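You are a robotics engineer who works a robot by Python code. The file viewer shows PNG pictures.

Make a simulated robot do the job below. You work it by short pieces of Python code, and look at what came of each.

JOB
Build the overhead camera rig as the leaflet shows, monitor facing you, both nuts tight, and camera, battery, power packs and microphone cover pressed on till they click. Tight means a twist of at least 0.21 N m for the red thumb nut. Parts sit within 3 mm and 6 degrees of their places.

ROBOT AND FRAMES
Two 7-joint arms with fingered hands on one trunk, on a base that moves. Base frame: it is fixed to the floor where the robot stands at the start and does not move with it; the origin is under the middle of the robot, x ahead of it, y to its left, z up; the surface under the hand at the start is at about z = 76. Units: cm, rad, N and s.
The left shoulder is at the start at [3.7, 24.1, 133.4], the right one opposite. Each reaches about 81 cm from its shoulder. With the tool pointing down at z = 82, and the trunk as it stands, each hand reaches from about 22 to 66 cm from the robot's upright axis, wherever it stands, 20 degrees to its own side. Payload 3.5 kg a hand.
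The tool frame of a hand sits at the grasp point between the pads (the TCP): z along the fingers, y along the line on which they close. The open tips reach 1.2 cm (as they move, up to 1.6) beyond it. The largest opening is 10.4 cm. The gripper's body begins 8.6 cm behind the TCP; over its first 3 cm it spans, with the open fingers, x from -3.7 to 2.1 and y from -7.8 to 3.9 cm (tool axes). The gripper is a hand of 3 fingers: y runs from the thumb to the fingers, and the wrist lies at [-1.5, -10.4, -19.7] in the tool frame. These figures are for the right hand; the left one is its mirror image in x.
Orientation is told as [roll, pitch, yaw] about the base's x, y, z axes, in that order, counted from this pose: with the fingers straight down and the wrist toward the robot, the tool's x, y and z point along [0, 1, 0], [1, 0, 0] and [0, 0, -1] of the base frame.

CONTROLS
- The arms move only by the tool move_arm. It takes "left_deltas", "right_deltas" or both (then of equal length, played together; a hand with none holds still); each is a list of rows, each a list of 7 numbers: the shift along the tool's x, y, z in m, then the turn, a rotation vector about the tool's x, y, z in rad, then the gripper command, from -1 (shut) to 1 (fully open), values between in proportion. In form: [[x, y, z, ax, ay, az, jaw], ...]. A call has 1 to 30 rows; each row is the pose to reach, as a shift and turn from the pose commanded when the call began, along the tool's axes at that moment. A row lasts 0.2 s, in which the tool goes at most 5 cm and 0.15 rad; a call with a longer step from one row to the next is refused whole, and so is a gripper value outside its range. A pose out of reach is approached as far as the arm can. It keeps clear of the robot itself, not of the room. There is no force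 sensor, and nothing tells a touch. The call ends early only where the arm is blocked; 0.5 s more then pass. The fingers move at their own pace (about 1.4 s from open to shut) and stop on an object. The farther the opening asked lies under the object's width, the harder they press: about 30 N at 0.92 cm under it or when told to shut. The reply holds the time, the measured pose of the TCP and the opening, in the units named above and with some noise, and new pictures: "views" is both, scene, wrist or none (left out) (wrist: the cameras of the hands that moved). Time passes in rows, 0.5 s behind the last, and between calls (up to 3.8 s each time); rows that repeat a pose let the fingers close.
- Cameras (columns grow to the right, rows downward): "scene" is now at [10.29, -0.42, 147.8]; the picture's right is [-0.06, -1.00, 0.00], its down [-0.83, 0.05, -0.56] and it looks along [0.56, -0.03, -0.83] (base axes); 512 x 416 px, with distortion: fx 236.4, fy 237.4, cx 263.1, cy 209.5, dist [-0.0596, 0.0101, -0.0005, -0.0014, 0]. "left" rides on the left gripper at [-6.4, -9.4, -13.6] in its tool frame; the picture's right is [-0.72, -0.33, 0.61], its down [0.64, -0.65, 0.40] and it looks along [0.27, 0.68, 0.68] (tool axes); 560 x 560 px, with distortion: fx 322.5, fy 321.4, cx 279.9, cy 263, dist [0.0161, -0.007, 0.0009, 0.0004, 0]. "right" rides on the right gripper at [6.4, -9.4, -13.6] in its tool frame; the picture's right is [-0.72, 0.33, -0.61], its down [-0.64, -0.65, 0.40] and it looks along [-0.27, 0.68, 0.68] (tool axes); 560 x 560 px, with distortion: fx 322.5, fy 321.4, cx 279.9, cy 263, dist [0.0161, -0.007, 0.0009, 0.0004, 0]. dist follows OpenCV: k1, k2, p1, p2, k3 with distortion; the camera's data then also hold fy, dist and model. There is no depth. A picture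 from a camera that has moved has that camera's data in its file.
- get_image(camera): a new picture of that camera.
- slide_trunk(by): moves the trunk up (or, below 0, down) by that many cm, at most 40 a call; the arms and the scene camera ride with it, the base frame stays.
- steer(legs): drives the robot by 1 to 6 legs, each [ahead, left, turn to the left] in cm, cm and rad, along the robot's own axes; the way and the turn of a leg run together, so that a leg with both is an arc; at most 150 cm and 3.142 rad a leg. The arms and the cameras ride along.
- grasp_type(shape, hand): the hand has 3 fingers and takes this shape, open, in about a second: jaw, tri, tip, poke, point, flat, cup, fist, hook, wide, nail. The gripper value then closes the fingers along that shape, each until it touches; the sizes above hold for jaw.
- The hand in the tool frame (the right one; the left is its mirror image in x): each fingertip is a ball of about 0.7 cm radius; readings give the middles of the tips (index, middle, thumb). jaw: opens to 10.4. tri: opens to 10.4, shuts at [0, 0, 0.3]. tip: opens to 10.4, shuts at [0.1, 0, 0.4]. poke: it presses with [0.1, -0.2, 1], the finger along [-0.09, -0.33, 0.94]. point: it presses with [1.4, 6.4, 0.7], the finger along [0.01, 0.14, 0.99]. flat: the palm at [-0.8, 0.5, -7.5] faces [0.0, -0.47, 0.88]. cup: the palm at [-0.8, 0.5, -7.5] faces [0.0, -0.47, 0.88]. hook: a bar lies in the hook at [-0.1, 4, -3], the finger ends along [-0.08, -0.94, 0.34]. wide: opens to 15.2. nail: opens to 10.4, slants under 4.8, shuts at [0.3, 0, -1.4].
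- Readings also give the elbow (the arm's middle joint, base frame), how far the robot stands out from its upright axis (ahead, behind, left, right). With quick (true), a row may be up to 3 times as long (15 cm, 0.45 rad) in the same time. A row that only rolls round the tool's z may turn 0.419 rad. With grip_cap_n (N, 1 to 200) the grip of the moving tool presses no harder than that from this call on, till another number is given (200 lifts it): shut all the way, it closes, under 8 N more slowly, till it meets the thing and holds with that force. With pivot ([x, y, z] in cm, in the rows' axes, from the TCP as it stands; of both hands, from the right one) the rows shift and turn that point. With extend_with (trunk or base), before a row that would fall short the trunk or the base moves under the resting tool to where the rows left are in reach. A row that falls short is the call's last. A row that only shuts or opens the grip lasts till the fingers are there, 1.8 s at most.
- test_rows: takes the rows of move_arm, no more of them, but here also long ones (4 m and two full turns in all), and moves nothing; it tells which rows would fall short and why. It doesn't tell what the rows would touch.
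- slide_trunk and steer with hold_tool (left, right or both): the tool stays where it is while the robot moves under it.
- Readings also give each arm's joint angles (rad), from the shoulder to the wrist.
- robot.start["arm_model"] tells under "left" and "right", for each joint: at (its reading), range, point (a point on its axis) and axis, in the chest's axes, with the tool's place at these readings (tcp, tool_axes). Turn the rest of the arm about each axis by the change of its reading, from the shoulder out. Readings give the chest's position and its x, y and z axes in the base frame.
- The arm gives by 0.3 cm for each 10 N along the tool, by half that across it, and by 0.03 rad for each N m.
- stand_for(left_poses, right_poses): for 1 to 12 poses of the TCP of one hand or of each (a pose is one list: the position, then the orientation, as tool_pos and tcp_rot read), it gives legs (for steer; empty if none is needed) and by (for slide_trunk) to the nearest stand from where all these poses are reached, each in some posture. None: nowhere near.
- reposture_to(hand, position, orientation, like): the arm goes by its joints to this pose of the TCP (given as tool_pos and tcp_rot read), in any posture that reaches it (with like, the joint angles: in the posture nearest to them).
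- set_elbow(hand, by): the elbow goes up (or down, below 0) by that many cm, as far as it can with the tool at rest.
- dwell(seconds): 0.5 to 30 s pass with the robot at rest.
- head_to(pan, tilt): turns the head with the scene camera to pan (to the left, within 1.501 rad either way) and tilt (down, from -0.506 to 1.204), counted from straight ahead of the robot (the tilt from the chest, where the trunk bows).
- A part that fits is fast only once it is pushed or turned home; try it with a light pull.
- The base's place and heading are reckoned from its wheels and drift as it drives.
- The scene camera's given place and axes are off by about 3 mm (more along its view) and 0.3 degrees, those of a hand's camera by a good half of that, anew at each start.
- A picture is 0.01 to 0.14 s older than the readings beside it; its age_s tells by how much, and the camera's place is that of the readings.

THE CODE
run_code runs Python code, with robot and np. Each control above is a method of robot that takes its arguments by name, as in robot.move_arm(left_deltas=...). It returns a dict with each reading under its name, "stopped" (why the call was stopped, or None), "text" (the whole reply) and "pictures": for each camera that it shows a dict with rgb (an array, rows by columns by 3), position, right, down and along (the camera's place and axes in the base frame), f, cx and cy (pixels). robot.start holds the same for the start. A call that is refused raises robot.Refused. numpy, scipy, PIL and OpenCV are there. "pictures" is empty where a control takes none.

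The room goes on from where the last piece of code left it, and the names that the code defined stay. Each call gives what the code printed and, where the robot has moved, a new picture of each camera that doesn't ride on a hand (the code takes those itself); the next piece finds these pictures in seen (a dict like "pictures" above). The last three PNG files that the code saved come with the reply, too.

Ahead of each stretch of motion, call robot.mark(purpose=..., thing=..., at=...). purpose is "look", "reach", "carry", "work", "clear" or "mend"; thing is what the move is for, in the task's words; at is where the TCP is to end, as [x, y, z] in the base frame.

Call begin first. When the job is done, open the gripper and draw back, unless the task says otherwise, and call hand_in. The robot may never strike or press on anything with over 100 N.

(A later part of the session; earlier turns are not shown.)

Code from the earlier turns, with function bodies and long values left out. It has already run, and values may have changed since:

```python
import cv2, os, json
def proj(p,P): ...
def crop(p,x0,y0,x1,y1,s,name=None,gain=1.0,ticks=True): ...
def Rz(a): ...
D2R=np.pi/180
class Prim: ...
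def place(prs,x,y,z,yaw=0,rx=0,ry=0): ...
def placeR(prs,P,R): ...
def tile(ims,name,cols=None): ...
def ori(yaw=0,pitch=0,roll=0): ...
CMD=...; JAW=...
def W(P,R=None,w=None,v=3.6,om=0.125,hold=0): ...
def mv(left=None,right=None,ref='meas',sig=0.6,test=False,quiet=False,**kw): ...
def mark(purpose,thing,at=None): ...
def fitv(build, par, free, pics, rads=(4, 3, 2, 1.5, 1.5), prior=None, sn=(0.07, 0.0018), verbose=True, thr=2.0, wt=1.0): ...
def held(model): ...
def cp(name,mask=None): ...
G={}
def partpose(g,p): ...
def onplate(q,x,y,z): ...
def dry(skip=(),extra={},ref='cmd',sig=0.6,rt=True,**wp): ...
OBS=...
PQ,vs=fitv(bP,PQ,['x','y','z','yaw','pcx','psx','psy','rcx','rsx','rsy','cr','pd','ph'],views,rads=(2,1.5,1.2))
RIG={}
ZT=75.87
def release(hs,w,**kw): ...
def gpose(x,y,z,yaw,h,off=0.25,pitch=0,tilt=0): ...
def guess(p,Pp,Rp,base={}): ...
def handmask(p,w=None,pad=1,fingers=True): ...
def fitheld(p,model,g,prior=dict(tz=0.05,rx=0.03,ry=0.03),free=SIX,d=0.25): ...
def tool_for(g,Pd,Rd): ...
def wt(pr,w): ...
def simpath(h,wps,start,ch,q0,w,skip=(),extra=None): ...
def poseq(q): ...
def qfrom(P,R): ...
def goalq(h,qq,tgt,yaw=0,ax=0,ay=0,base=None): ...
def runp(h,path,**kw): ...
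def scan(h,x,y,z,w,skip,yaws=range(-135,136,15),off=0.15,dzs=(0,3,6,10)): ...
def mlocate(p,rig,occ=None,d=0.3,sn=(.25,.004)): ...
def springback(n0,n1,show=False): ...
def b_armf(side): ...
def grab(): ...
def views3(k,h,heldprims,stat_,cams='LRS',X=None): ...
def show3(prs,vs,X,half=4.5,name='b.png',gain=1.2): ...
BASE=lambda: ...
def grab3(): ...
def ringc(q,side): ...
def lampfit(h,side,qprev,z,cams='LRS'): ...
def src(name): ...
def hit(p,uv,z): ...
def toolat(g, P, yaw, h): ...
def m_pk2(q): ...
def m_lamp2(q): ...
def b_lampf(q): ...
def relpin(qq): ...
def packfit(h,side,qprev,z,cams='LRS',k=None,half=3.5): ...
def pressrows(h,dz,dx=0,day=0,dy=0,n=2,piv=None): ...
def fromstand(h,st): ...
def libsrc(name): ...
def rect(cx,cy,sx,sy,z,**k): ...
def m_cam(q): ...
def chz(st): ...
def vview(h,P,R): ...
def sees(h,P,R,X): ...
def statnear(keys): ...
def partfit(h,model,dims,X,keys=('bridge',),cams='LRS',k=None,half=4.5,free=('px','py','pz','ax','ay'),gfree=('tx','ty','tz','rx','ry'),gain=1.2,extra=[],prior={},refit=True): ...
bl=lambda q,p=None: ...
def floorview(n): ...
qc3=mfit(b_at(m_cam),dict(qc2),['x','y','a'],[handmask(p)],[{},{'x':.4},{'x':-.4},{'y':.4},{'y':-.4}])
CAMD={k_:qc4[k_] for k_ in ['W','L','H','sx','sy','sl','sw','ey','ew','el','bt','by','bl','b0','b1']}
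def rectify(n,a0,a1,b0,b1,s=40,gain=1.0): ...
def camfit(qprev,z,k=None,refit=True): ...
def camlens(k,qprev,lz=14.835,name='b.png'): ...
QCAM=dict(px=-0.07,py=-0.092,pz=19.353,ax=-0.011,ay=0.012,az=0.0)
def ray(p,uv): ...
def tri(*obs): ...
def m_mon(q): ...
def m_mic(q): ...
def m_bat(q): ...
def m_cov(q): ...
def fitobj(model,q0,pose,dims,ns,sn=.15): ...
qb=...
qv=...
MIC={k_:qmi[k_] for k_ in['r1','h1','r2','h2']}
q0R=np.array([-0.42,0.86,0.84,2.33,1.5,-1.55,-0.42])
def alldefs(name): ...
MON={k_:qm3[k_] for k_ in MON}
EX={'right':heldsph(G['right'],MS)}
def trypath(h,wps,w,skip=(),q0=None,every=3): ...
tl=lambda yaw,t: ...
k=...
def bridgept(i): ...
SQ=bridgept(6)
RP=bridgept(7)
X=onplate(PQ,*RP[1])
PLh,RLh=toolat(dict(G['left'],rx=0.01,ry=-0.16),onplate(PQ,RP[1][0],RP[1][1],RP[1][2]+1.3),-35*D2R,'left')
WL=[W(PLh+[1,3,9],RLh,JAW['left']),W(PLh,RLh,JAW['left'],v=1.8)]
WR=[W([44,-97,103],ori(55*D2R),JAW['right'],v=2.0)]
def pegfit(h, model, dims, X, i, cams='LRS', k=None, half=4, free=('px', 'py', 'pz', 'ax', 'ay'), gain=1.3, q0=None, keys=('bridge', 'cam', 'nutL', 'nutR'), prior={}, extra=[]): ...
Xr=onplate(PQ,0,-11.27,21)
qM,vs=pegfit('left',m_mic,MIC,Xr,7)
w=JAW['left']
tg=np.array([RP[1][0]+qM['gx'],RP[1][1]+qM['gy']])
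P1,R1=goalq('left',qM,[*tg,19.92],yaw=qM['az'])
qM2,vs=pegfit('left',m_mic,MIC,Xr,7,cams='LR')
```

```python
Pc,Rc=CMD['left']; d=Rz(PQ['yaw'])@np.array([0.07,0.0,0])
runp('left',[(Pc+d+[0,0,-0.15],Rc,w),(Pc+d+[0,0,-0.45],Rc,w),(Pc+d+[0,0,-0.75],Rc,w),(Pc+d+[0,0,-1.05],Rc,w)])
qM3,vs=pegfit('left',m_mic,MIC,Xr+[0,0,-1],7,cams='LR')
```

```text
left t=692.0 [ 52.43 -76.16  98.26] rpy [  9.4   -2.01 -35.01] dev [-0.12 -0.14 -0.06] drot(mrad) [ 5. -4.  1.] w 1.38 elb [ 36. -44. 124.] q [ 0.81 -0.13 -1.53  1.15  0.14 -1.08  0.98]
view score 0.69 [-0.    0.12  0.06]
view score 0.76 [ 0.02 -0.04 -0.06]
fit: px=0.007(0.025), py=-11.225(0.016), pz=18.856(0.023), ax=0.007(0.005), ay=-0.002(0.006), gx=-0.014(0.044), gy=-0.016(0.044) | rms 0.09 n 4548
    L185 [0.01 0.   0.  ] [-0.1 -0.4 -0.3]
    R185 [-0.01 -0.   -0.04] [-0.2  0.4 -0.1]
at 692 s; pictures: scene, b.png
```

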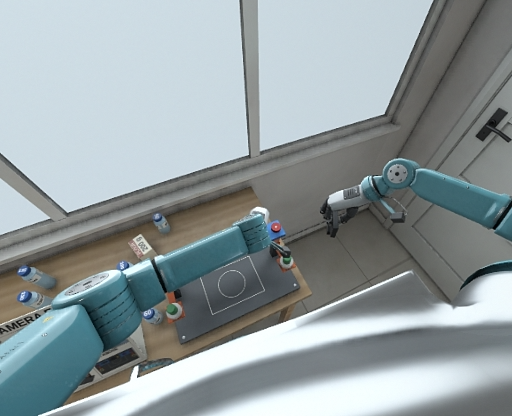

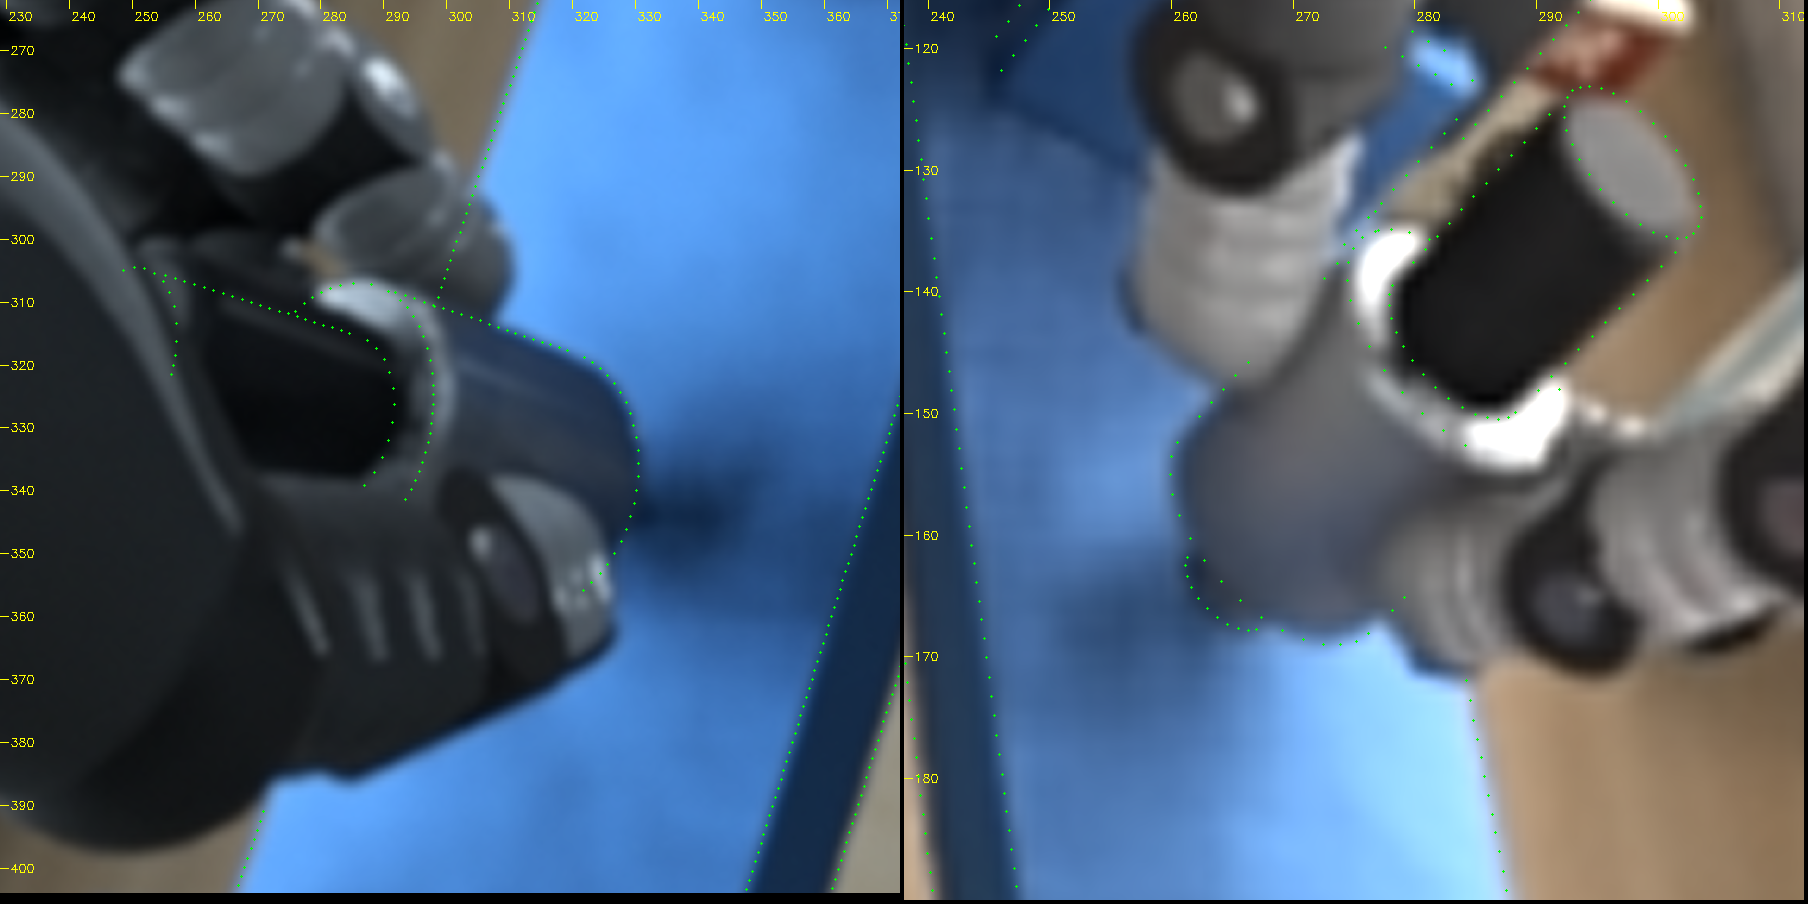

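```python
Pc,Rc=CMD['left']; d=Rz(PQ['yaw'])@np.array([-0.02,-0.02,0])
runp('left',[(Pc+d+[0,0,-0.45],Rc,w),(Pc+d+[0,0,-0.85],Rc,w)])
qM4,vs=pegfit('left',m_mic,MIC,Xr+[0,0,-1],7,cams='LR')
mark('clear','microphone',[44,-37,101])
release(['left'],3.9)
X=onplate(PQ,*SQ[1])
for P,yaw in[((44,-36,101),-60),((43,-36,100),-65),((42,-35,100),-55),((44,-34,101),-70)]:
    print(P,yaw,sees('left',P,ori(yaw*D2R),X))
```

```text
left t=692.8 [ 52.65 -76.14  97.45] rpy [  9.4   -2.12 -35.06] dev [ 0.12 -0.09 -0.02] drot(mrad) [ 4. -5. -0.] w 1.38 elb [ 36. -45. 124.] q [ 0.8  -0.14 -1.53  1.12  0.13 -1.05  0.99]
view score 0.69 [-0.01  0.05 -0.05]
view score 0.76 [-0.   -0.03 -0.05]
fit: px=0.061(0.027), py=-11.228(0.015), pz=18.082(0.024), ax=-0.008(0.005), ay=0.004(0.007), gx=-0.000(0.050), gy=-0.000(0.050) | rms 0.09 n 4594
    L186 [ 0.01 -0.   -0.  ] [-0.1 -0.5 -0.3]
    R186 [-0.01  0.01 -0.02] [ 0.   0.2 -0.1]
left t=694.2 [ 52.62 -76.14  97.4 ] rpy [  9.34  -2.12 -34.95] dev [ 0.09 -0.1  -0.07] drot(mrad) [ 3. -5.  2.] w 3.81 elb [ 36. -45. 124.] q [ 0.8  -0.14 -1.53  1.12  0.13 -1.05  0.99]
(44, -36, 101) -60 px [258. 182.] free 43 dist 35 elev 31 bearing -50
(43, -36, 100) -65 px [233. 192.] free 21 dist 35 elev 29 bearing -50
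(42, -35, 100) -55 px [252. 164.] free 53 dist 36 elev 29 bearing -46
(44, -34, 101) -70 px [236. 192.] free 24 dist 37 elev 29 bearing -55
at 694 s; pictures: scene, b.png
```

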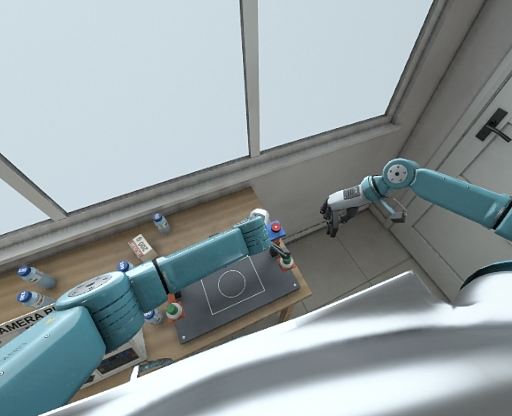

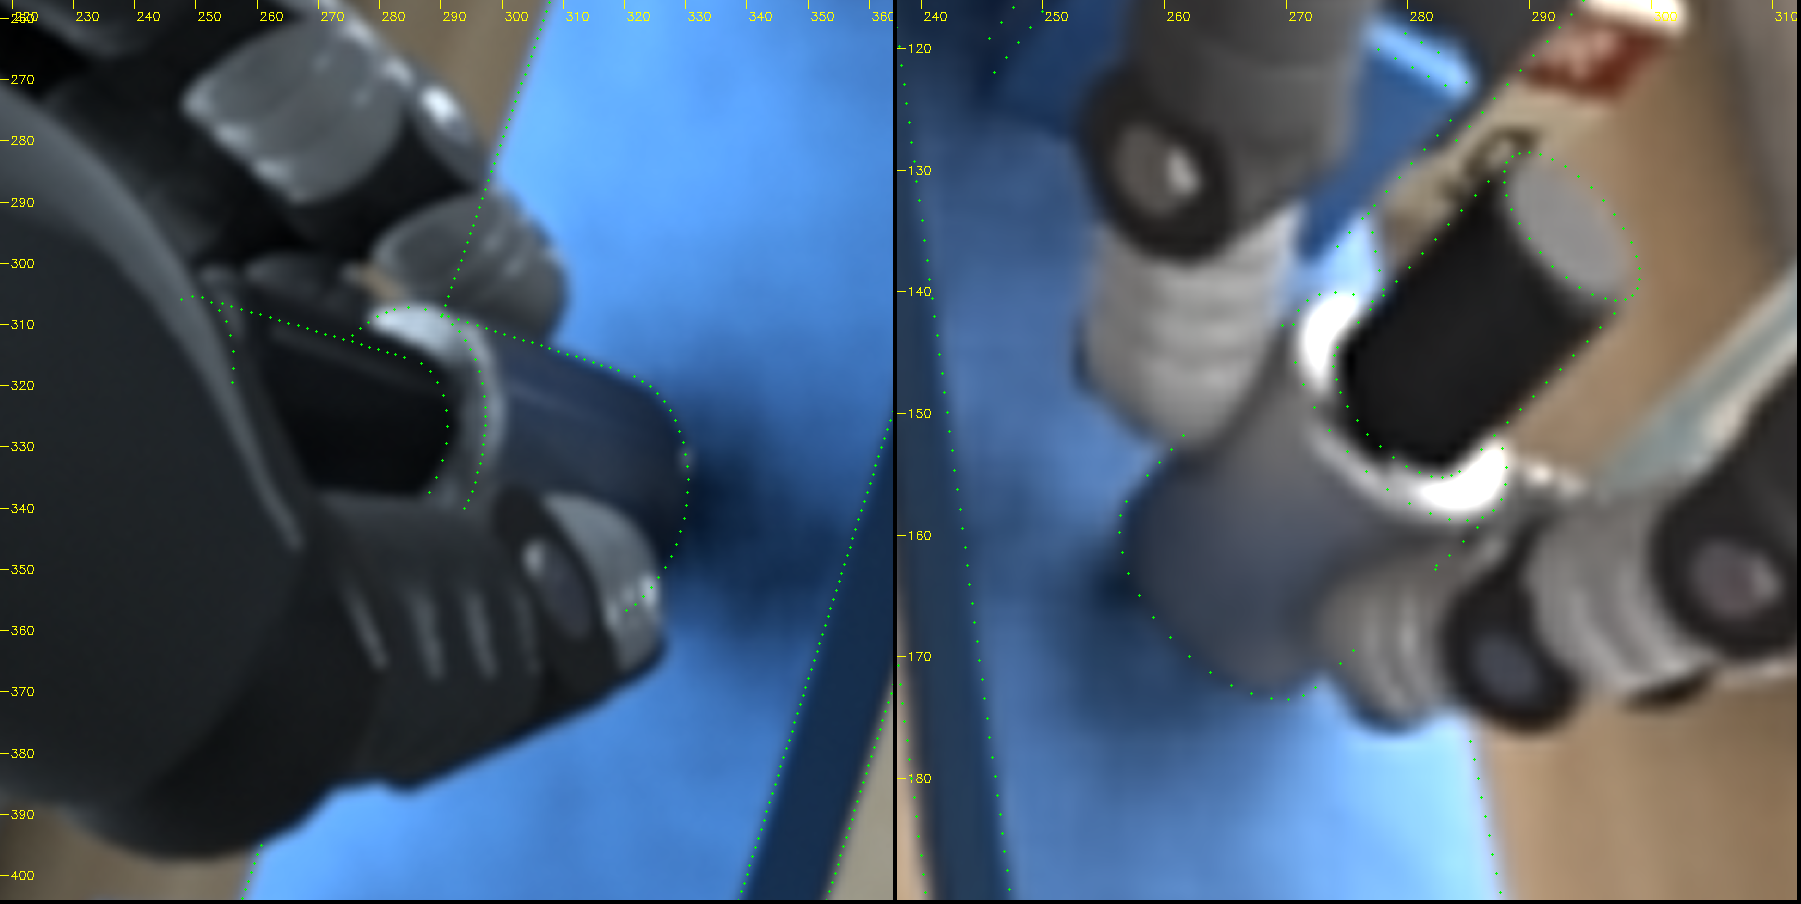

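```python
RIG['mic']=OBS['micP']=place(m_mic(MIC),*onplate(PQ,0.03,-11.24,18.1)); EX.pop('left',None)
Pc,Rc=CMD['left']; wr=JAW['right']
G['right']=fitheld(cp('R186'),m_mon,G['right'],prior=dict(tz=.01,rx=.1,ry=.05),d=0.1)
PRh,RRh=tool_for(G['right'],onplate(PQ,SQ[1][0],SQ[1][1],20.5),Rz(PQ['yaw'])); print(PRh)
WL=[W(Pc+[0,0,7],Rc,3.9,v=2.5),W([50,-58,107],ori(-45*D2R),4.5),W([43.5,-35,101.5],ori(-60*D2R),4.8)]
WR=[W([46,-94,108],ori(45*D2R),wr,v=1.6),W([51,-72,112.5],ori(12*D2R),wr,v=3.0),W(PRh+[0,-1,7],RRh,wr,v=3.0),W(PRh,RRh,wr,v=1.8)]
dry(left=WL,right=WR,extra=EX,skip=())
```

```text
score 0.62 {'tx': -0.341, 'ty': -0.312, 'tz': 5.42, 'rx': 0.048, 'ry': -0.003, 'rz': -0.013}
[ 53.1  -53.53 103.09]
left n 17 end [ 43.5 -35.  101.5] rpy [  0.   0. -60.] ikerr 0.01 q [ 0.9   1.34 -1.71  2.04  1.09 -0.31 -0.15] elb [ 26.  -8. 139.] | micP 0.5(finger@0), rbridge 1.4(finger@0), nutR 2.8(finger@0), camP 3.2(thumb@0)
right n 23 end [ 53.1  -53.53 103.09] rpy [ 0.2 -2.8 -0.9] ikerr 0.01 q [ 0.49 -0.15 -1.09  1.42 -0.23 -1.41  1.05] elb [ 27. -79. 120.] | rbridge -0.0(held@22), camP 1.5(held@22)
arm-arm 8.2
every row is in reach
at 694 s; pictures: scene
```

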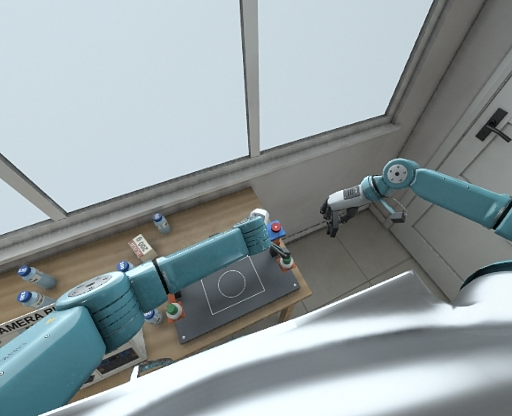

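```python
mark('carry','monitor',PRh+[0,0,-2.4])
mv(left=WL,right=WR,ref='cmd')
Xs_=onplate(PQ,0,10.69,22)
qO,vs=pegfit('right',m_mon,MON,Xs_,6,half=5.5,free=('px','py','pz','ax','ay','az'),keys=('bridge','cam','nutL','nutR','mic'),gain=1.4)
```

```text
left t=699.2 [ 43.7  -35.03 101.53] rpy [  0.17  -0.11 -59.87] dev [ 0.2  -0.03  0.03] drot(mrad) [-0. -4.  2.] w 4.7 elb [ 26.  -8. 139.] q [ 0.97  1.34 -1.79  2.04  1.05 -0.3  -0.09]
right t=699.2 [ 52.95 -53.47 103.06] rpy [ 0.23 -2.86 -0.8 ] dev [-0.15  0.06 -0.03] drot(mrad) [ 1. -2.  2.] w 0.68 elb [ 32. -81. 123.] q [ 0.74 -0.06 -1.4   1.44  0.03 -1.44  1.34]
view score 0.66 [ 0.13 -0.17 -0.05]
view score 0.68 [ 0.11  0.09 -0.11]
view score 0.99 [-0.09 -0.23  0.02]
fit: px=-0.101(0.013), py=10.909(0.015), pz=20.600(0.024), ax=0.007(0.002), ay=0.013(0.002), az=0.013(0.002), gx=-0.013(0.023), gy=0.029(0.039) | rms 0.11 n 5207
    L187 [-0.04  0.06  0.01] [ 1.1  0.8 -0.2]
    R187 [-0.   -0.01 -0.03] [0.1 0.7 0.3]
    S187 [ 0. -0. -0.] [ 0. -0.  0.]
at 699 s; pictures: scene, b.png
```

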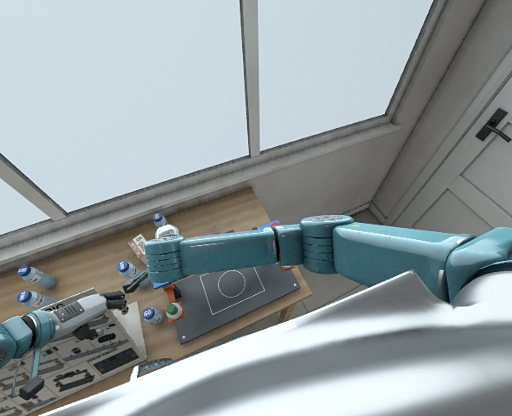

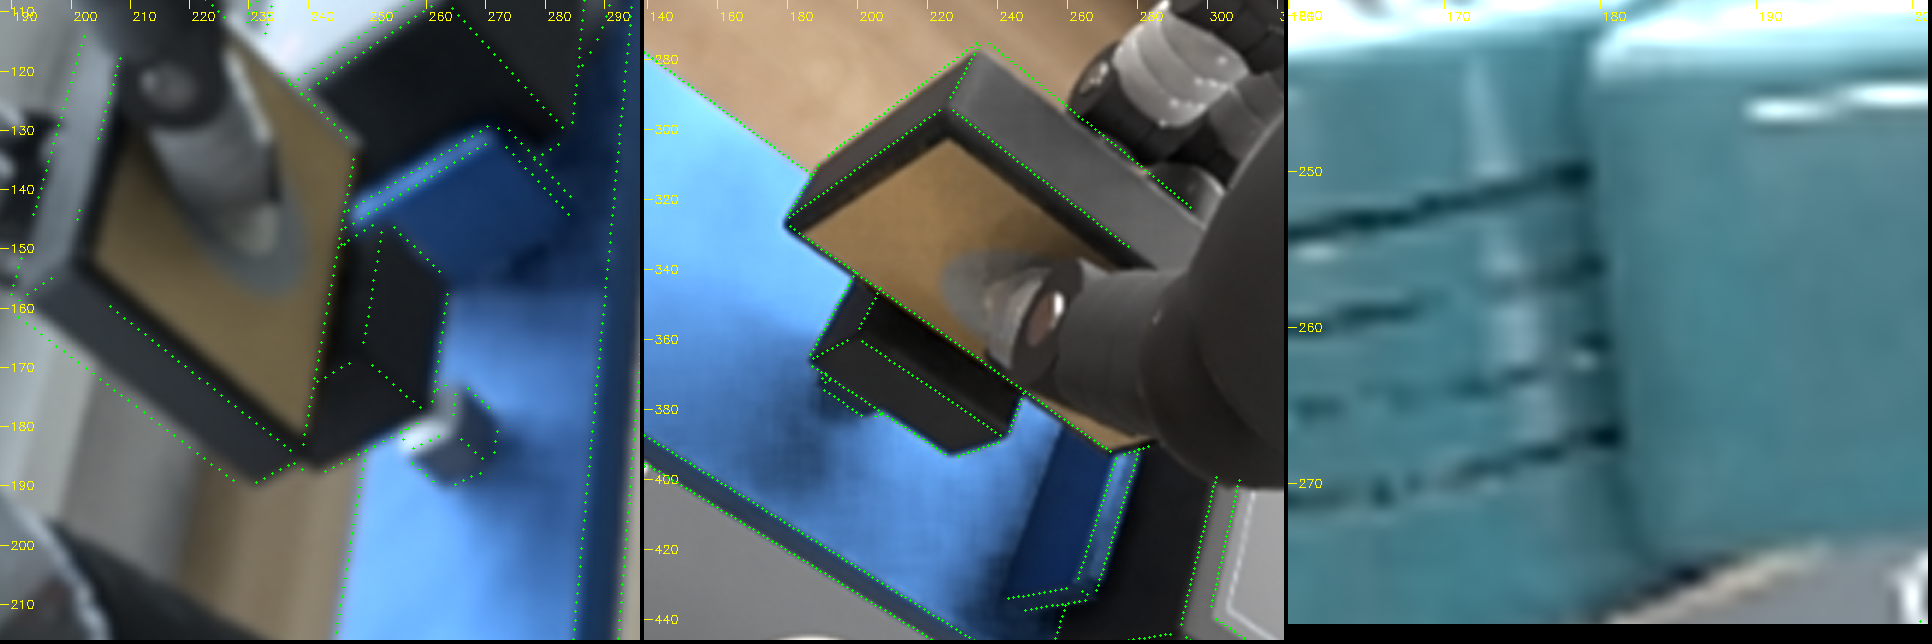

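```python
st=statnear(('bridge','cam','nutL','nutR','mic'))
bl=lambda q,p=None: st+[wt(x,3) for x in placeR(m_mon(q),*poseq(q))]
qO2,vs2=fitv(bl,dict(qO,**MON),['px','py','pz','ax','ay','az','fx','fy','fh','t','Wm','z0','z1'],vs[:2],rads=(4,3,2,1.5,1.2,1.2),sn=(.05,.001),wt=.3,prior=dict(fh=.1,z0=.15))
show3(bl(qO2),vs2,Xs_+[0,0,1.5],half=5.5,gain=1.5)
```

```text
fit: px=-0.191(0.021), py=10.947(0.017), pz=20.670(0.031), ax=0.005(0.003), ay=-0.008(0.005), az=0.012(0.003), fx=2.585(0.032), fy=3.095(0.017), fh=1.700(0.027), t=1.067(0.010), Wm=7.081(0.030), z0=1.885(0.026), z1=6.733(0.035) | rms 0.10 n 5009
    L187 [-0. -0. -0.] [0.1 0.  0.2]
    R187 [-0.02 -0.01  0.01] [-0.2  0.4 -0.1]
at 699 s; pictures: b.png
```

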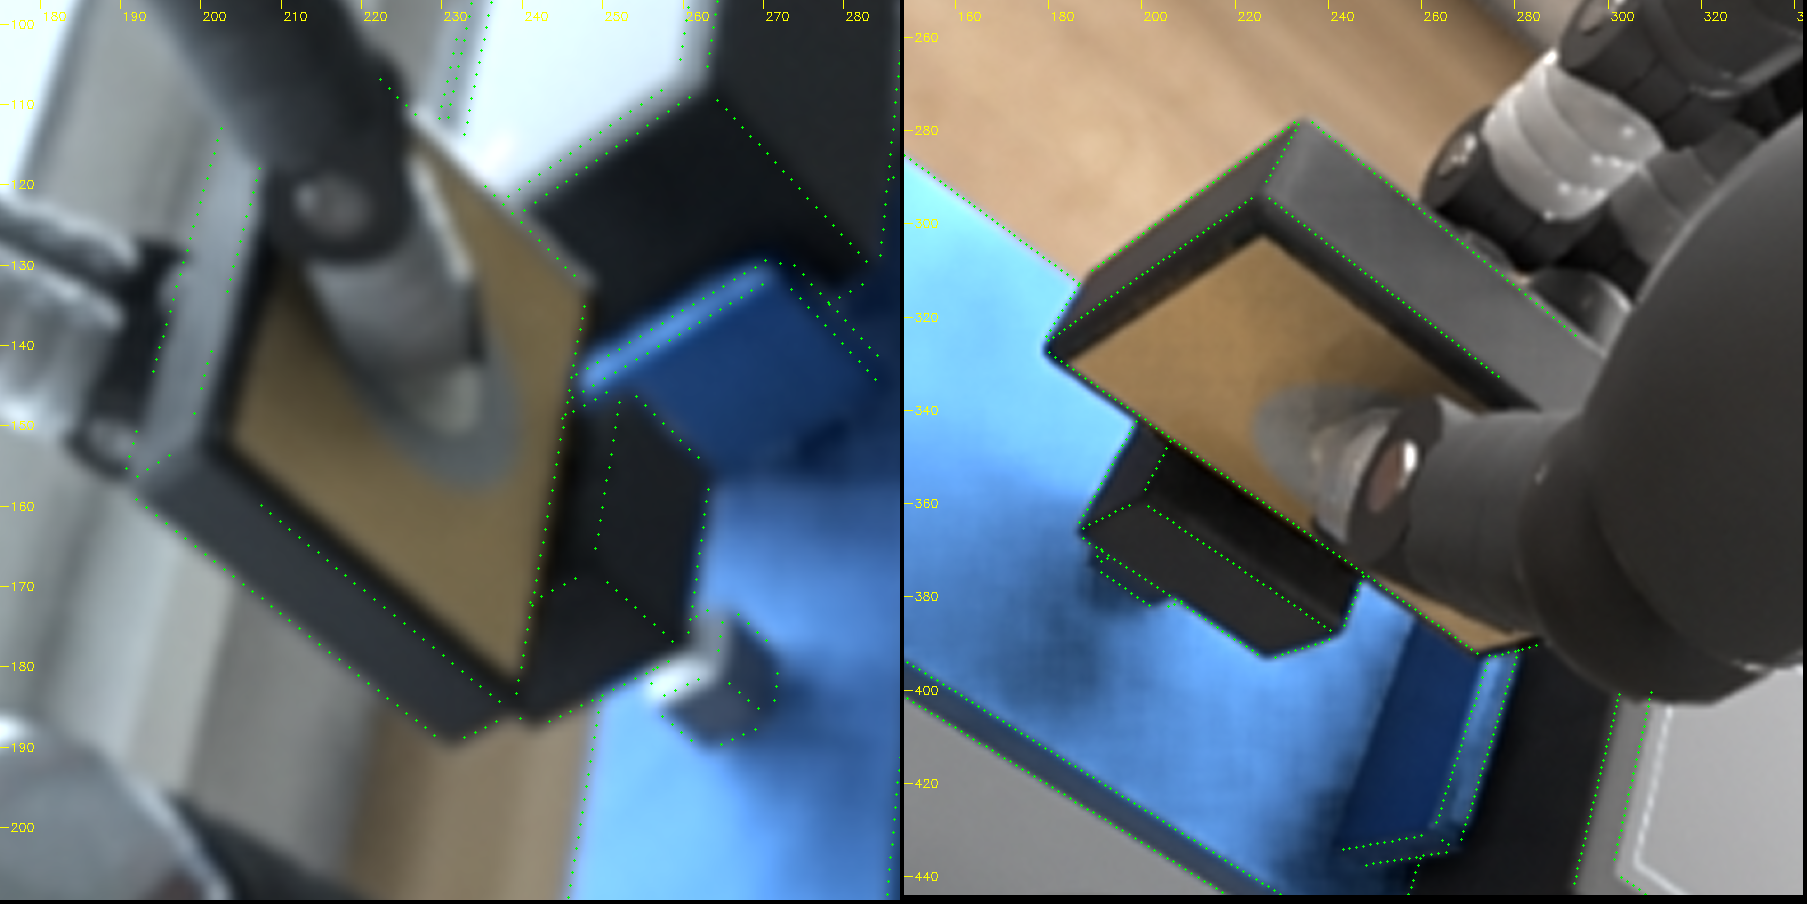

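```python
MON=dict(fx=2.65,fy=3.1,fh=1.7,t=1.13,Wm=7.08,z0=1.9,z1=6.71)
qO3=dict(qO2,px=-0.165,py=10.93,pz=20.65,ay=0.0,ax=0.006)
G['right']=guess(vs2[1],*poseq(qO3),MON)
tg=np.array([SQ[1][0]-0.01,SQ[1][1]+0.02])
P1,R1=goalq('right',qO3,[*tg,19.6],yaw=0)
runp('right',[(P1+[0,0,0.5],R1,wr),(P1,R1,wr)])
KEYS=('bridge','cam','nutL','nutR','mic')
qO4,vs=pegfit('right',m_mon,MON,Xs_,6,cams='LR',half=5,free=('px','py','pz','ax','ay','az'),keys=KEYS,gain=1.5)
```

```text
right t=700.1 [ 53.14 -53.71 102.05] rpy [-0.11 -2.75 -1.37] dev [-0.1   0.01  0.01] drot(mrad) [1. 0. 3.] w 0.68 elb [ 33. -81. 123.] q [ 0.78 -0.06 -1.45  1.4   0.07 -1.42  1.39]
view score 0.66 [ 0.15 -0.16 -0.07]
view score 0.68 [ 0.17  0.25 -0.2 ]
fit: px=-0.011(0.012), py=10.682(0.013), pz=19.575(0.023), ax=-0.000(0.002), ay=0.002(0.002), az=0.003(0.002), gx=0.006(0.040), gy=0.010(0.043) | rms 0.11 n 4999
    L188 [-0.04  0.07 -0.02] [ 1.1  0.8 -0.1]
    R188 [-0.01  0.01 -0.02] [0.3 0.9 0.4]
at 700 s; pictures: scene, b.png
```

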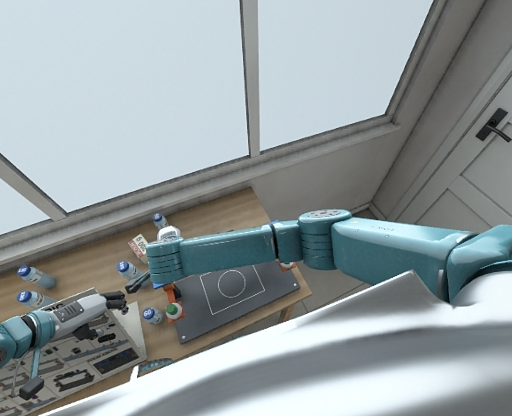

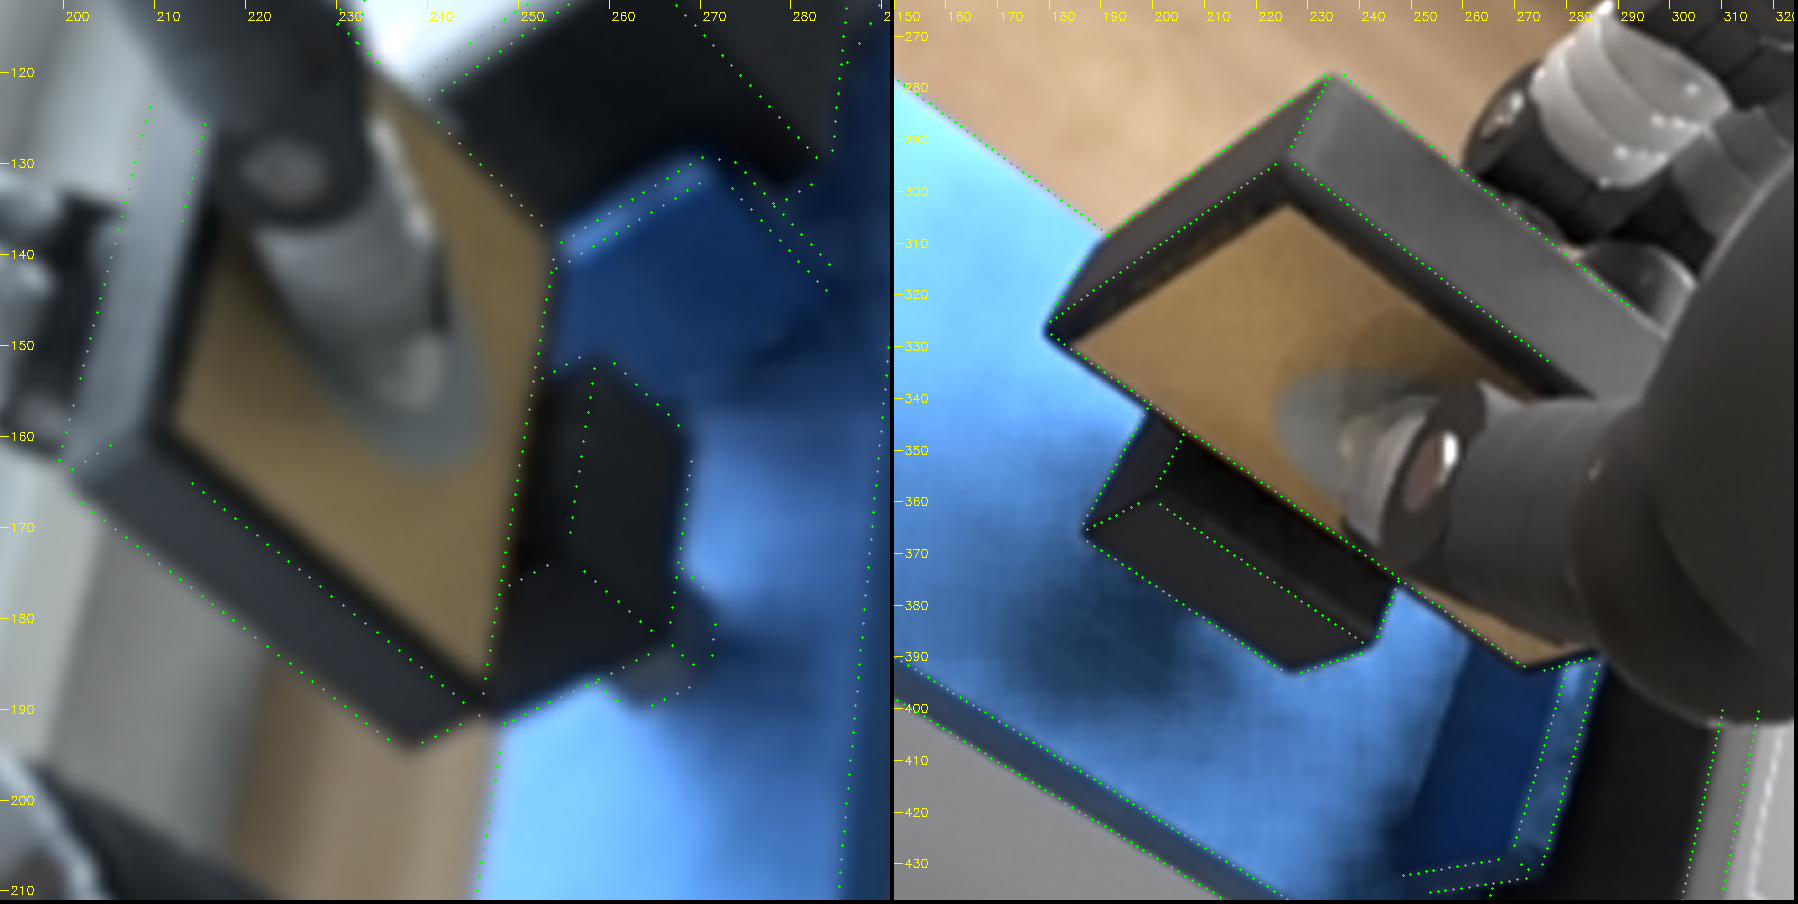

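```python
Pc,Rc=CMD['right']; d=Rz(PQ['yaw'])@np.array([-0.02,0.02,0])
runp('right',[(Pc+d+[0,0,-0.3],Rc,wr),(Pc+d+[0,0,-0.6],Rc,wr),(Pc+d+[0,0,-0.95],Rc,wr)])
qO5,vs=pegfit('right',m_mon,MON,Xs_+[0,0,-0.5],6,cams='LR',half=5,free=('px','py','pz','ax','ay','az'),keys=KEYS,gain=1.5)
```

```text
right t=701.1 [ 53.19 -53.62 101.06] rpy [ 0.   -2.52 -1.26] dev [-0.03  0.07 -0.03] drot(mrad) [3. 4. 5.] w 0.68 elb [ 34. -81. 124.] q [ 0.82 -0.06 -1.52  1.37  0.11 -1.39  1.45]
view score 0.65 [ 0.1  -0.16 -0.08]
view score 0.66 [ 0.07  0.15 -0.21]
fit: px=-0.117(0.012), py=10.831(0.013), pz=18.622(0.023), ax=0.016(0.002), ay=0.010(0.002), az=0.003(0.002), gx=-0.000(0.050), gy=0.000(0.050) | rms 0.11 n 5053
    L189 [-0.03  0.08 -0.01] [ 1.2  0.6 -0.2]
    R189 [-0.02  0.01 -0.02] [0.5 1.2 0.5]
at 701 s; pictures: scene, b.png
```

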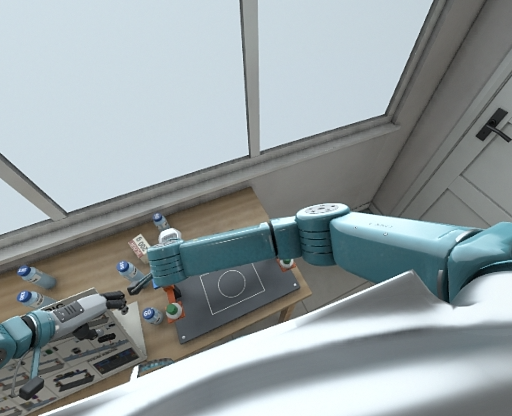

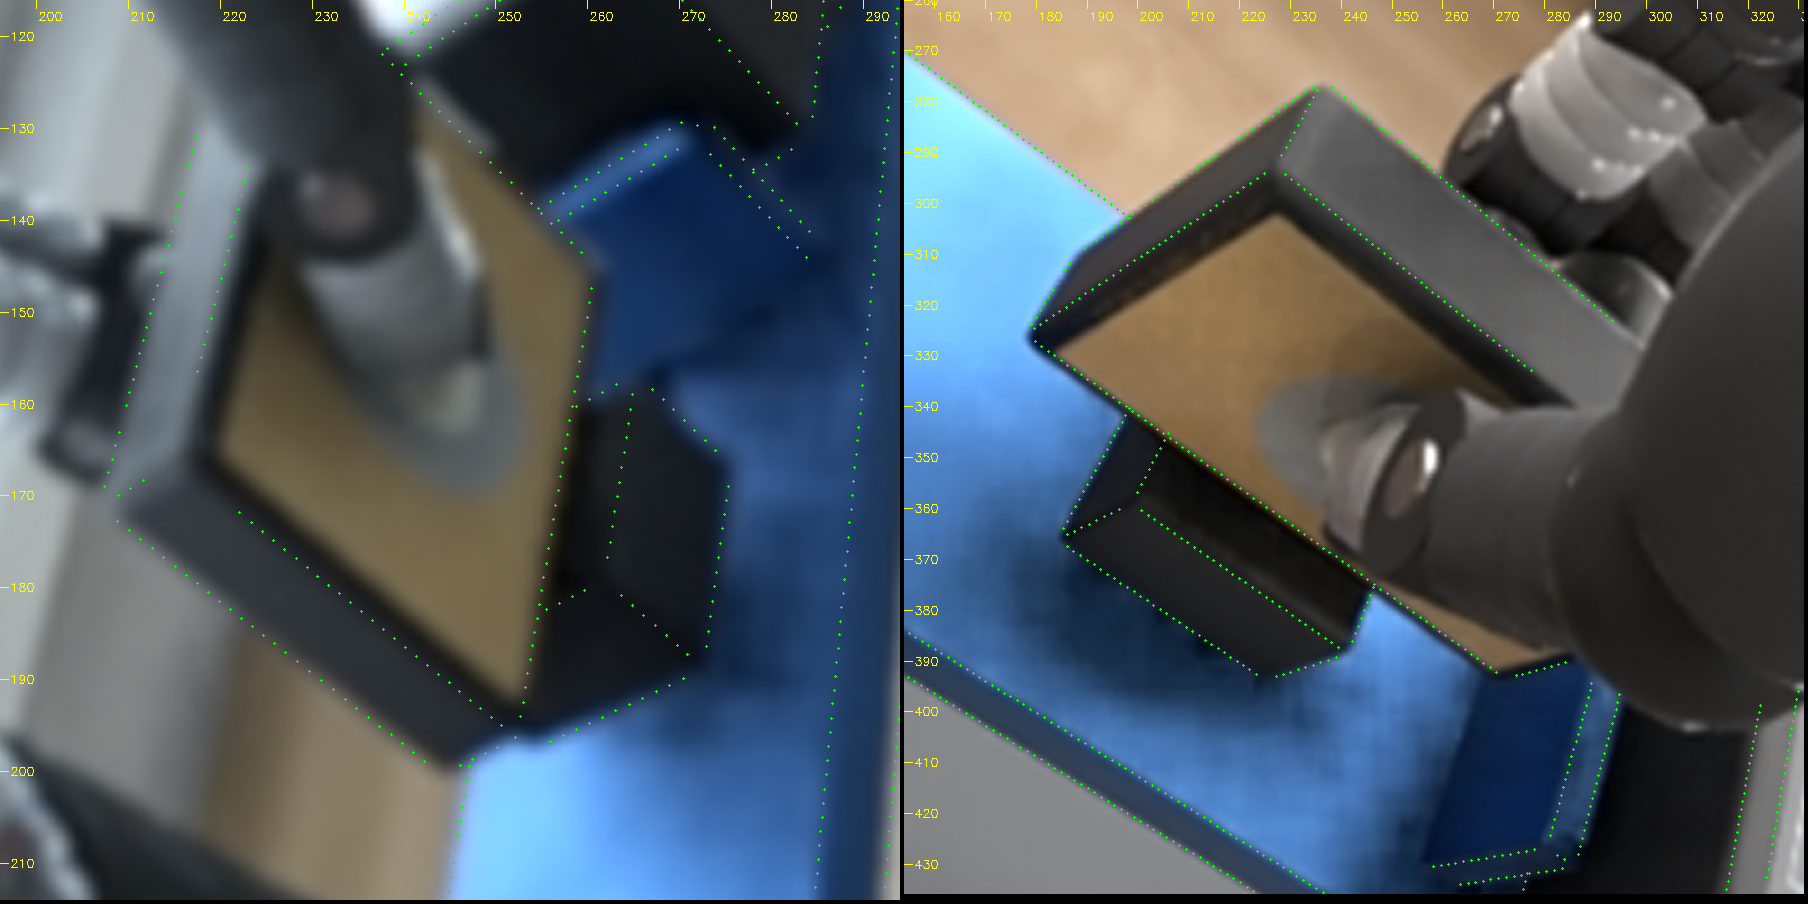

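```python
Pc,Rc=CMD['right']; d=Rz(PQ['yaw'])@np.array([-0.05,0.06,0])
runp('right',[(Pc+d+[0,0,-0.3],Rc,wr),(Pc+d+[0,0,-0.62],Rc,wr)])
mark('clear','monitor',Pc+[0,-5,14])
release(['right'],3.6)
qO6,vs=pegfit('right',m_mon,MON,Xs_+[0,0,-0.5],6,cams='LR',half=5,free=('px','py','pz','ax','ay','az'),keys=KEYS,gain=1.5,q0=dict(qO5,pz=18.1,ax=0,ay=0))
```

```text
right t=701.8 [ 53.09 -53.62 100.79] rpy [-0.06 -2.75 -1.32] dev [-0.07  0.02  0.32] drot(mrad) [2. 0. 4.] w 0.69 elb [ 33. -81. 124.] q [ 0.81 -0.06 -1.52  1.35  0.1  -1.38  1.46]
right t=703.4 [ 53.12 -53.55 100.39] rpy [-0.06 -2.64 -1.32] dev [-0.05  0.09 -0.08] drot(mrad) [2. 2. 4.] w 3.47 elb [ 33. -81. 124.] q [ 0.8  -0.06 -1.52  1.35  0.1  -1.38  1.46]
view score 0.66 [ 0.07 -0.17 -0.08]
view score 0.68 [ 0.17  0.11 -0.06]
fit: px=-0.106(0.015), py=10.722(0.015), pz=18.200(0.028), ax=-0.002(0.002), ay=0.005(0.002), az=0.002(0.003), gx=0.000(0.050), gy=0.000(0.050) | rms 0.10 n 4913
    L190 [-0.02  0.03 -0.01] [0.5 0.3 0.1]
    R190 [-0.01 -0.   -0.02] [0.3 0.8 0.4]
at 703 s; pictures: scene, b.png
```

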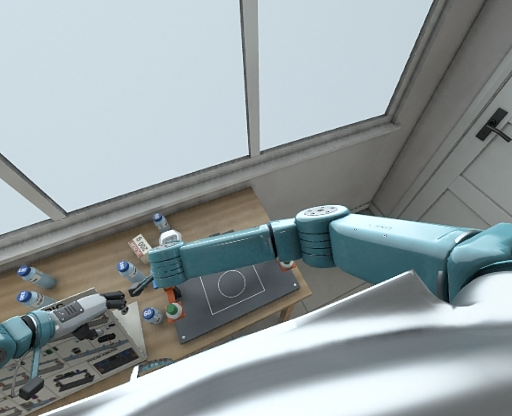

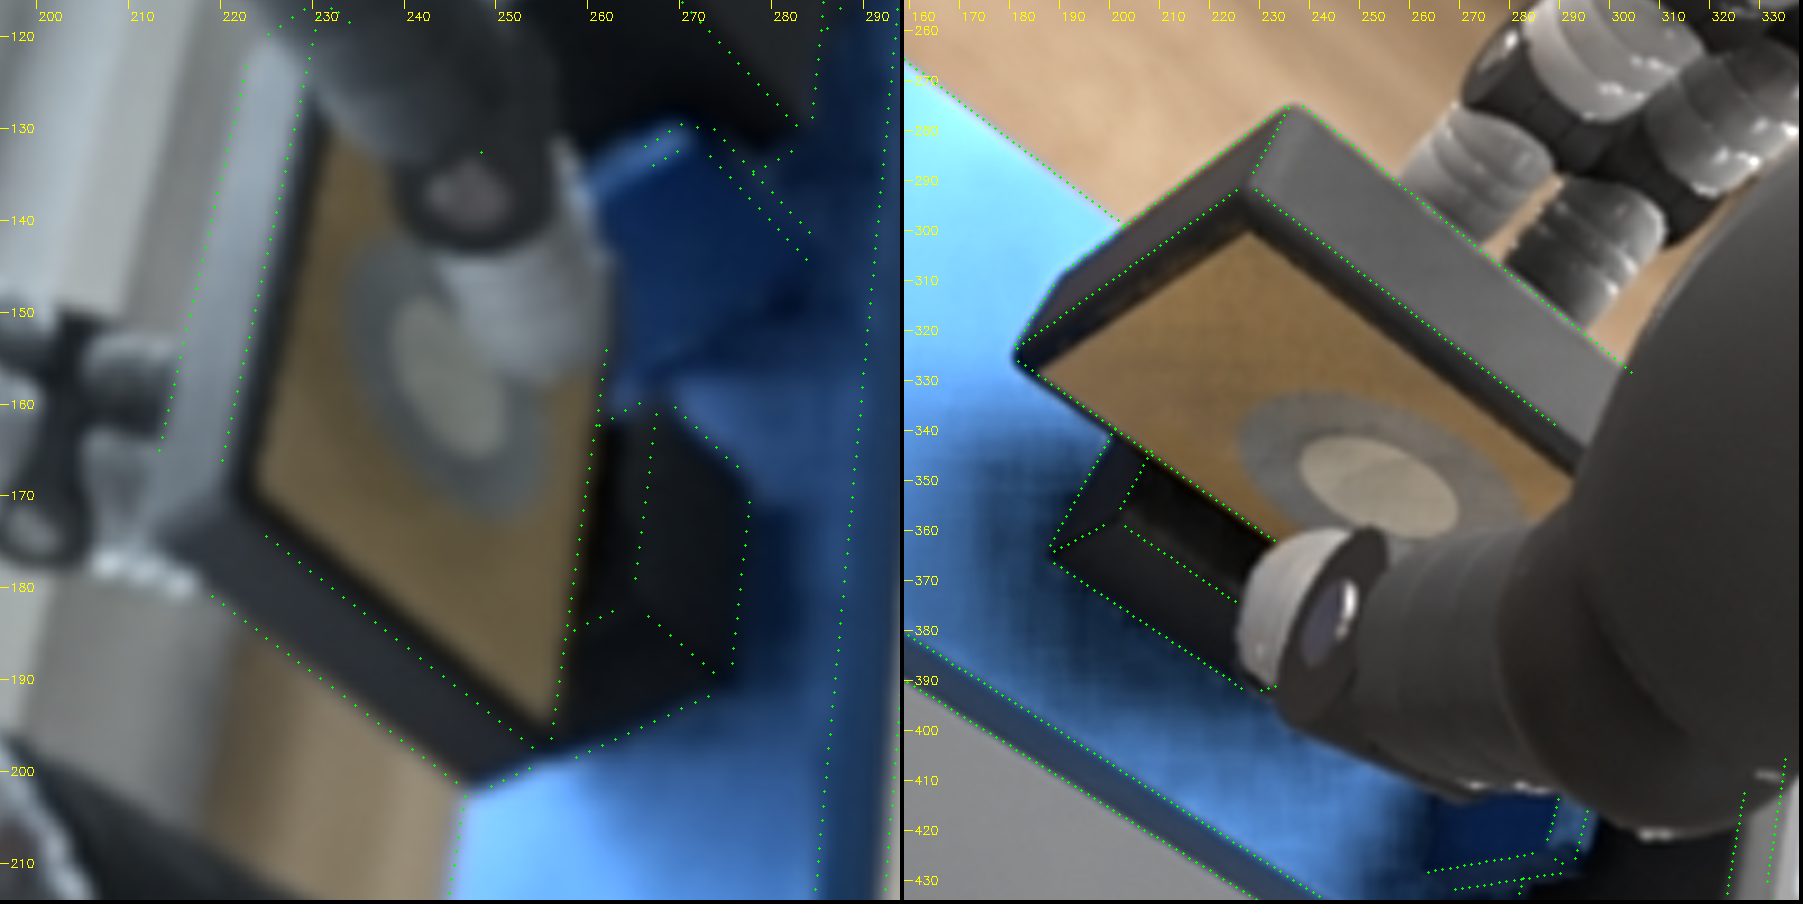

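```python
RIG['mon']=OBS['monP']=placeR(m_mon(MON),*poseq(dict(qO6,pz=18.17))); EX={}
scan('left',qv['x'],qv['y'],ZT+2.0,4.8,('cover',),yaws=range(-105,46,15),dzs=(0,3,6,10,15,20))
q0L2=np.array([0.6,0.5,-0.45,2.1,0.55,-1.65,0.3])
for st in [(12,5,-10,135),(12,10,-20,135),(12,15,-10,135),(12,12,0,135),(12,18,-25,135)]:
    print(st); ch=chz(st)
    for yaw in (-55,):
        Pg,Rg=gpose(qv['x'],qv['y'],ZT+2.0,yaw*D2R,'left',off=0.25)
        P0=np.array([st[0],st[1],0])+Rz(st[2]*D2R)@[47,18,109]
        simpath('left',[(Pg+[0,1,22],Rg),(Pg,Rg)],(P0,ori((st[2]-25)*D2R)),ch,q0L2,4.8,skip=('cover','table'))
print('battery')
for st in [(13,28,70,135),(13,30,75,135),(13,26,68,134),(13,22,72,134)]:
    print(st); ch=chz(st)
    for t_ in(12,16):
        Pg,Rg=gpose(qb['x'],qb['y'],ZT+3.35,qb['a'],'right',off=0.25,tilt=-t_*D2R)
        P0=np.array([st[0],st[1],0])+Rz(st[2]*D2R)@[30,-40,109]
        q,path,out=simpath('right',[(Pg-20*Rg[:,2],Rg),(Pg,Rg)],(P0,ori((st[2]+30)*D2R)),ch,q0R,4.6,skip=('batt','cover','table')); print('     elbow',np.round(out[-1][2][3]))
```

```text
left -105:1.4 f300/thumb | -90:2.0 f300/thumb | -75:2.9 f300/thumb | -60:3.0 f400/cam | -45:3.2 f400/cam | -30:0.7 leaflet/cam | -15:-2.2 leaflet/cam | 0:-2.1 leaflet/cam | 15:-2.5 leaflet/wrist | 30:-4.8 leaflet/wrist | 45:-3.7 leaflet/wrist
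(12, 5, -10, 135)
  q [ 0.44  0.31 -0.58  1.01  0.94 -0.71 -0.75] err 0.01 marg 0.50 j6 maxdq 0.15 f400 2.9(cam), f300 3.7(back), leaflet 6.0(cam), b120 11.1(finger)
(12, 10, -20, 135)
  q [ 0.31  0.39 -0.53  1.19  0.78 -0.67 -0.47] err 0.00 marg 0.49 j4 maxdq 0.14 f400 2.9(cam), f300 3.7(back), leaflet 6.0(cam), b120 11.1(finger)
(12, 15, -10, 135)
  q [ 0.57  0.11 -0.72  0.83  0.79 -0.62 -0.55] err 0.00 marg 0.47 j6 maxdq 0.18 f400 2.9(cam), f300 3.7(back), leaflet 6.0(cam), b120 11.1(finger)
(12, 12, 0, 135)
  q [ 0.72 -0.1  -0.72  0.44  1.01 -0.58 -0.95] err 0.00 marg 0.31 j2 maxdq 0.31 f400 2.9(cam), f300 3.7(back), leaflet 6.0(cam), b120 11.1(finger)
(12, 18, -25, 135)
  q [ 0.36  0.32 -0.59  1.15  0.6  -0.65 -0.23] err 0.00 marg 0.48 j6 maxdq 0.14 f400 2.9(cam), f300 3.7(back), leaflet 6.0(cam), b120 11.1(finger)
battery
(13, 28, 70, 135)
  q [ 0.23  0.75  0.53  0.37  1.39 -0.96 -2.  ] err 0.01 marg 0.30 j4 maxdq 0.40 wall 1.7(finger), leaflet 5.9(upper), f300 6.7(cam), tray 17.5(finger)
     elbow [ 59.  22. 115.]
  q [ 0.09  0.68  0.57  0.59  1.38 -0.9  -1.93] err 0.00 marg 0.28 j4 maxdq 0.30 wall 1.9(finger), leaflet 4.8(upper), f300 5.6(cam), tray 17.0(finger)
     elbow [ 57.  19. 113.]
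(13, 30, 75, 135)
  q [ 0.03  0.75  0.76  0.41  1.39 -1.01 -2.04] err 0.00 marg 0.27 j4 maxdq 0.37 wall 1.7(finger), leaflet 6.3(upper), f300 6.7(cam), tray 17.5(finger)
     elbow [ 59.  23. 114.]
  q [-0.07  0.67  0.8   0.61  1.39 -0.96 -1.99] err 0.01 marg 0.27 j4 maxdq 0.29 wall 1.9(finger), leaflet 5.4(upper), f300 5.6(cam), tray 17.0(finger)
     elbow [ 57.  21. 113.]
(13, 26, 68, 134)
  q [ 0.24  0.72  0.42  0.5   1.37 -0.94 -1.85] err 0.01 marg 0.29 j4 maxdq 0.32 wall 1.7(finger), leaflet 5.1(upper), f300 6.7(cam), tray 17.5(finger)
     elbow [ 59.  19. 113.]
  q [ 0.13  0.68  0.45  0.66  1.36 -0.88 -1.81] err 0.01 marg 0.28 j4 maxdq 0.27 wall 1.9(finger), leaflet 3.9(upper), f300 5.6(cam), tray 17.0(finger)
     elbow [ 57.  17. 112.]
(13, 22, 72, 134)
  q [ 0.21  0.72  0.45  0.52  1.36 -0.91 -1.8 ] err 0.01 marg 0.29 j4 maxdq 0.31 wall 1.7(finger), leaflet 5.0(upper), f300 6.7(cam), tray 17.5(finger)
     elbow [ 59.  18. 113.]
  q [ 0.11  0.68  0.48  0.68  1.35 -0.84 -1.76] err 0.01 marg 0.28 j4 maxdq 0.26 wall 1.9(finger), leaflet 3.8(upper), f300 5.6(cam), tray 17.0(finger)
     elbow [ 57.  16. 112.]
at 703 s; pictures: none, as the robot has not moved
```

```python
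ims=[]
for n,q_ in[('L164',None),('L171',None),('L162',None)][:2]:
    p=cp(n)
    if n=='L164': Pq,Rq=np.array([qc3['x'],qc3['y'],ZT]),Rz(qc3['a'])
    else:
        v=mlocate(handmask(p),statnear(['bridge','cam'])); p=v; Pq,Rq=poseq(QCAM)
    Xc_=Pq+Rq@[0,-3.96,3.0]; uv=proj(p,Xc_); s=8; x0,y0=uv[0]-45,uv[1]-45
    a=p['rgb'].astype(np.float32); pp=dict(p,rgb=(255*np.clip(a/90,0,1)**0.6).astype(np.uint8))
    o=crop(pp,x0,y0,x0+90,y0+90,10)
    for dz,col in[(0,(0,255,0)),(2.0,(255,0,0)),(2.4,(255,255,0)),(2.8,(0,255,255))]:
        hx,hy=(1.72,0.8) if dz==0 else (1.65,0.75)
        for t in np.linspace(0,1,12):
            for A,B in[((hx,-hy),(hx,hy)),((-hx,-hy),(hx,-hy)),((-hx,hy),(hx,hy)),((-hx,-hy),(-hx,hy))]:
                e=np.array(A)*(1-t)+np.array(B)*t; w_=proj(p,Pq+Rq@[e[0]+0.02,e[1]-3.96,CAMD['H']-dz]); cv2.circle(o,(int((w_[0]-x0)*10),int((w_[1]-y0)*10)),1,col,-1)
    ims.append(o)
tile(ims,'a.png')
```

```text
view score 0.80 [0.06 0.05 0.01]
at 703 s; pictures: a.png
```

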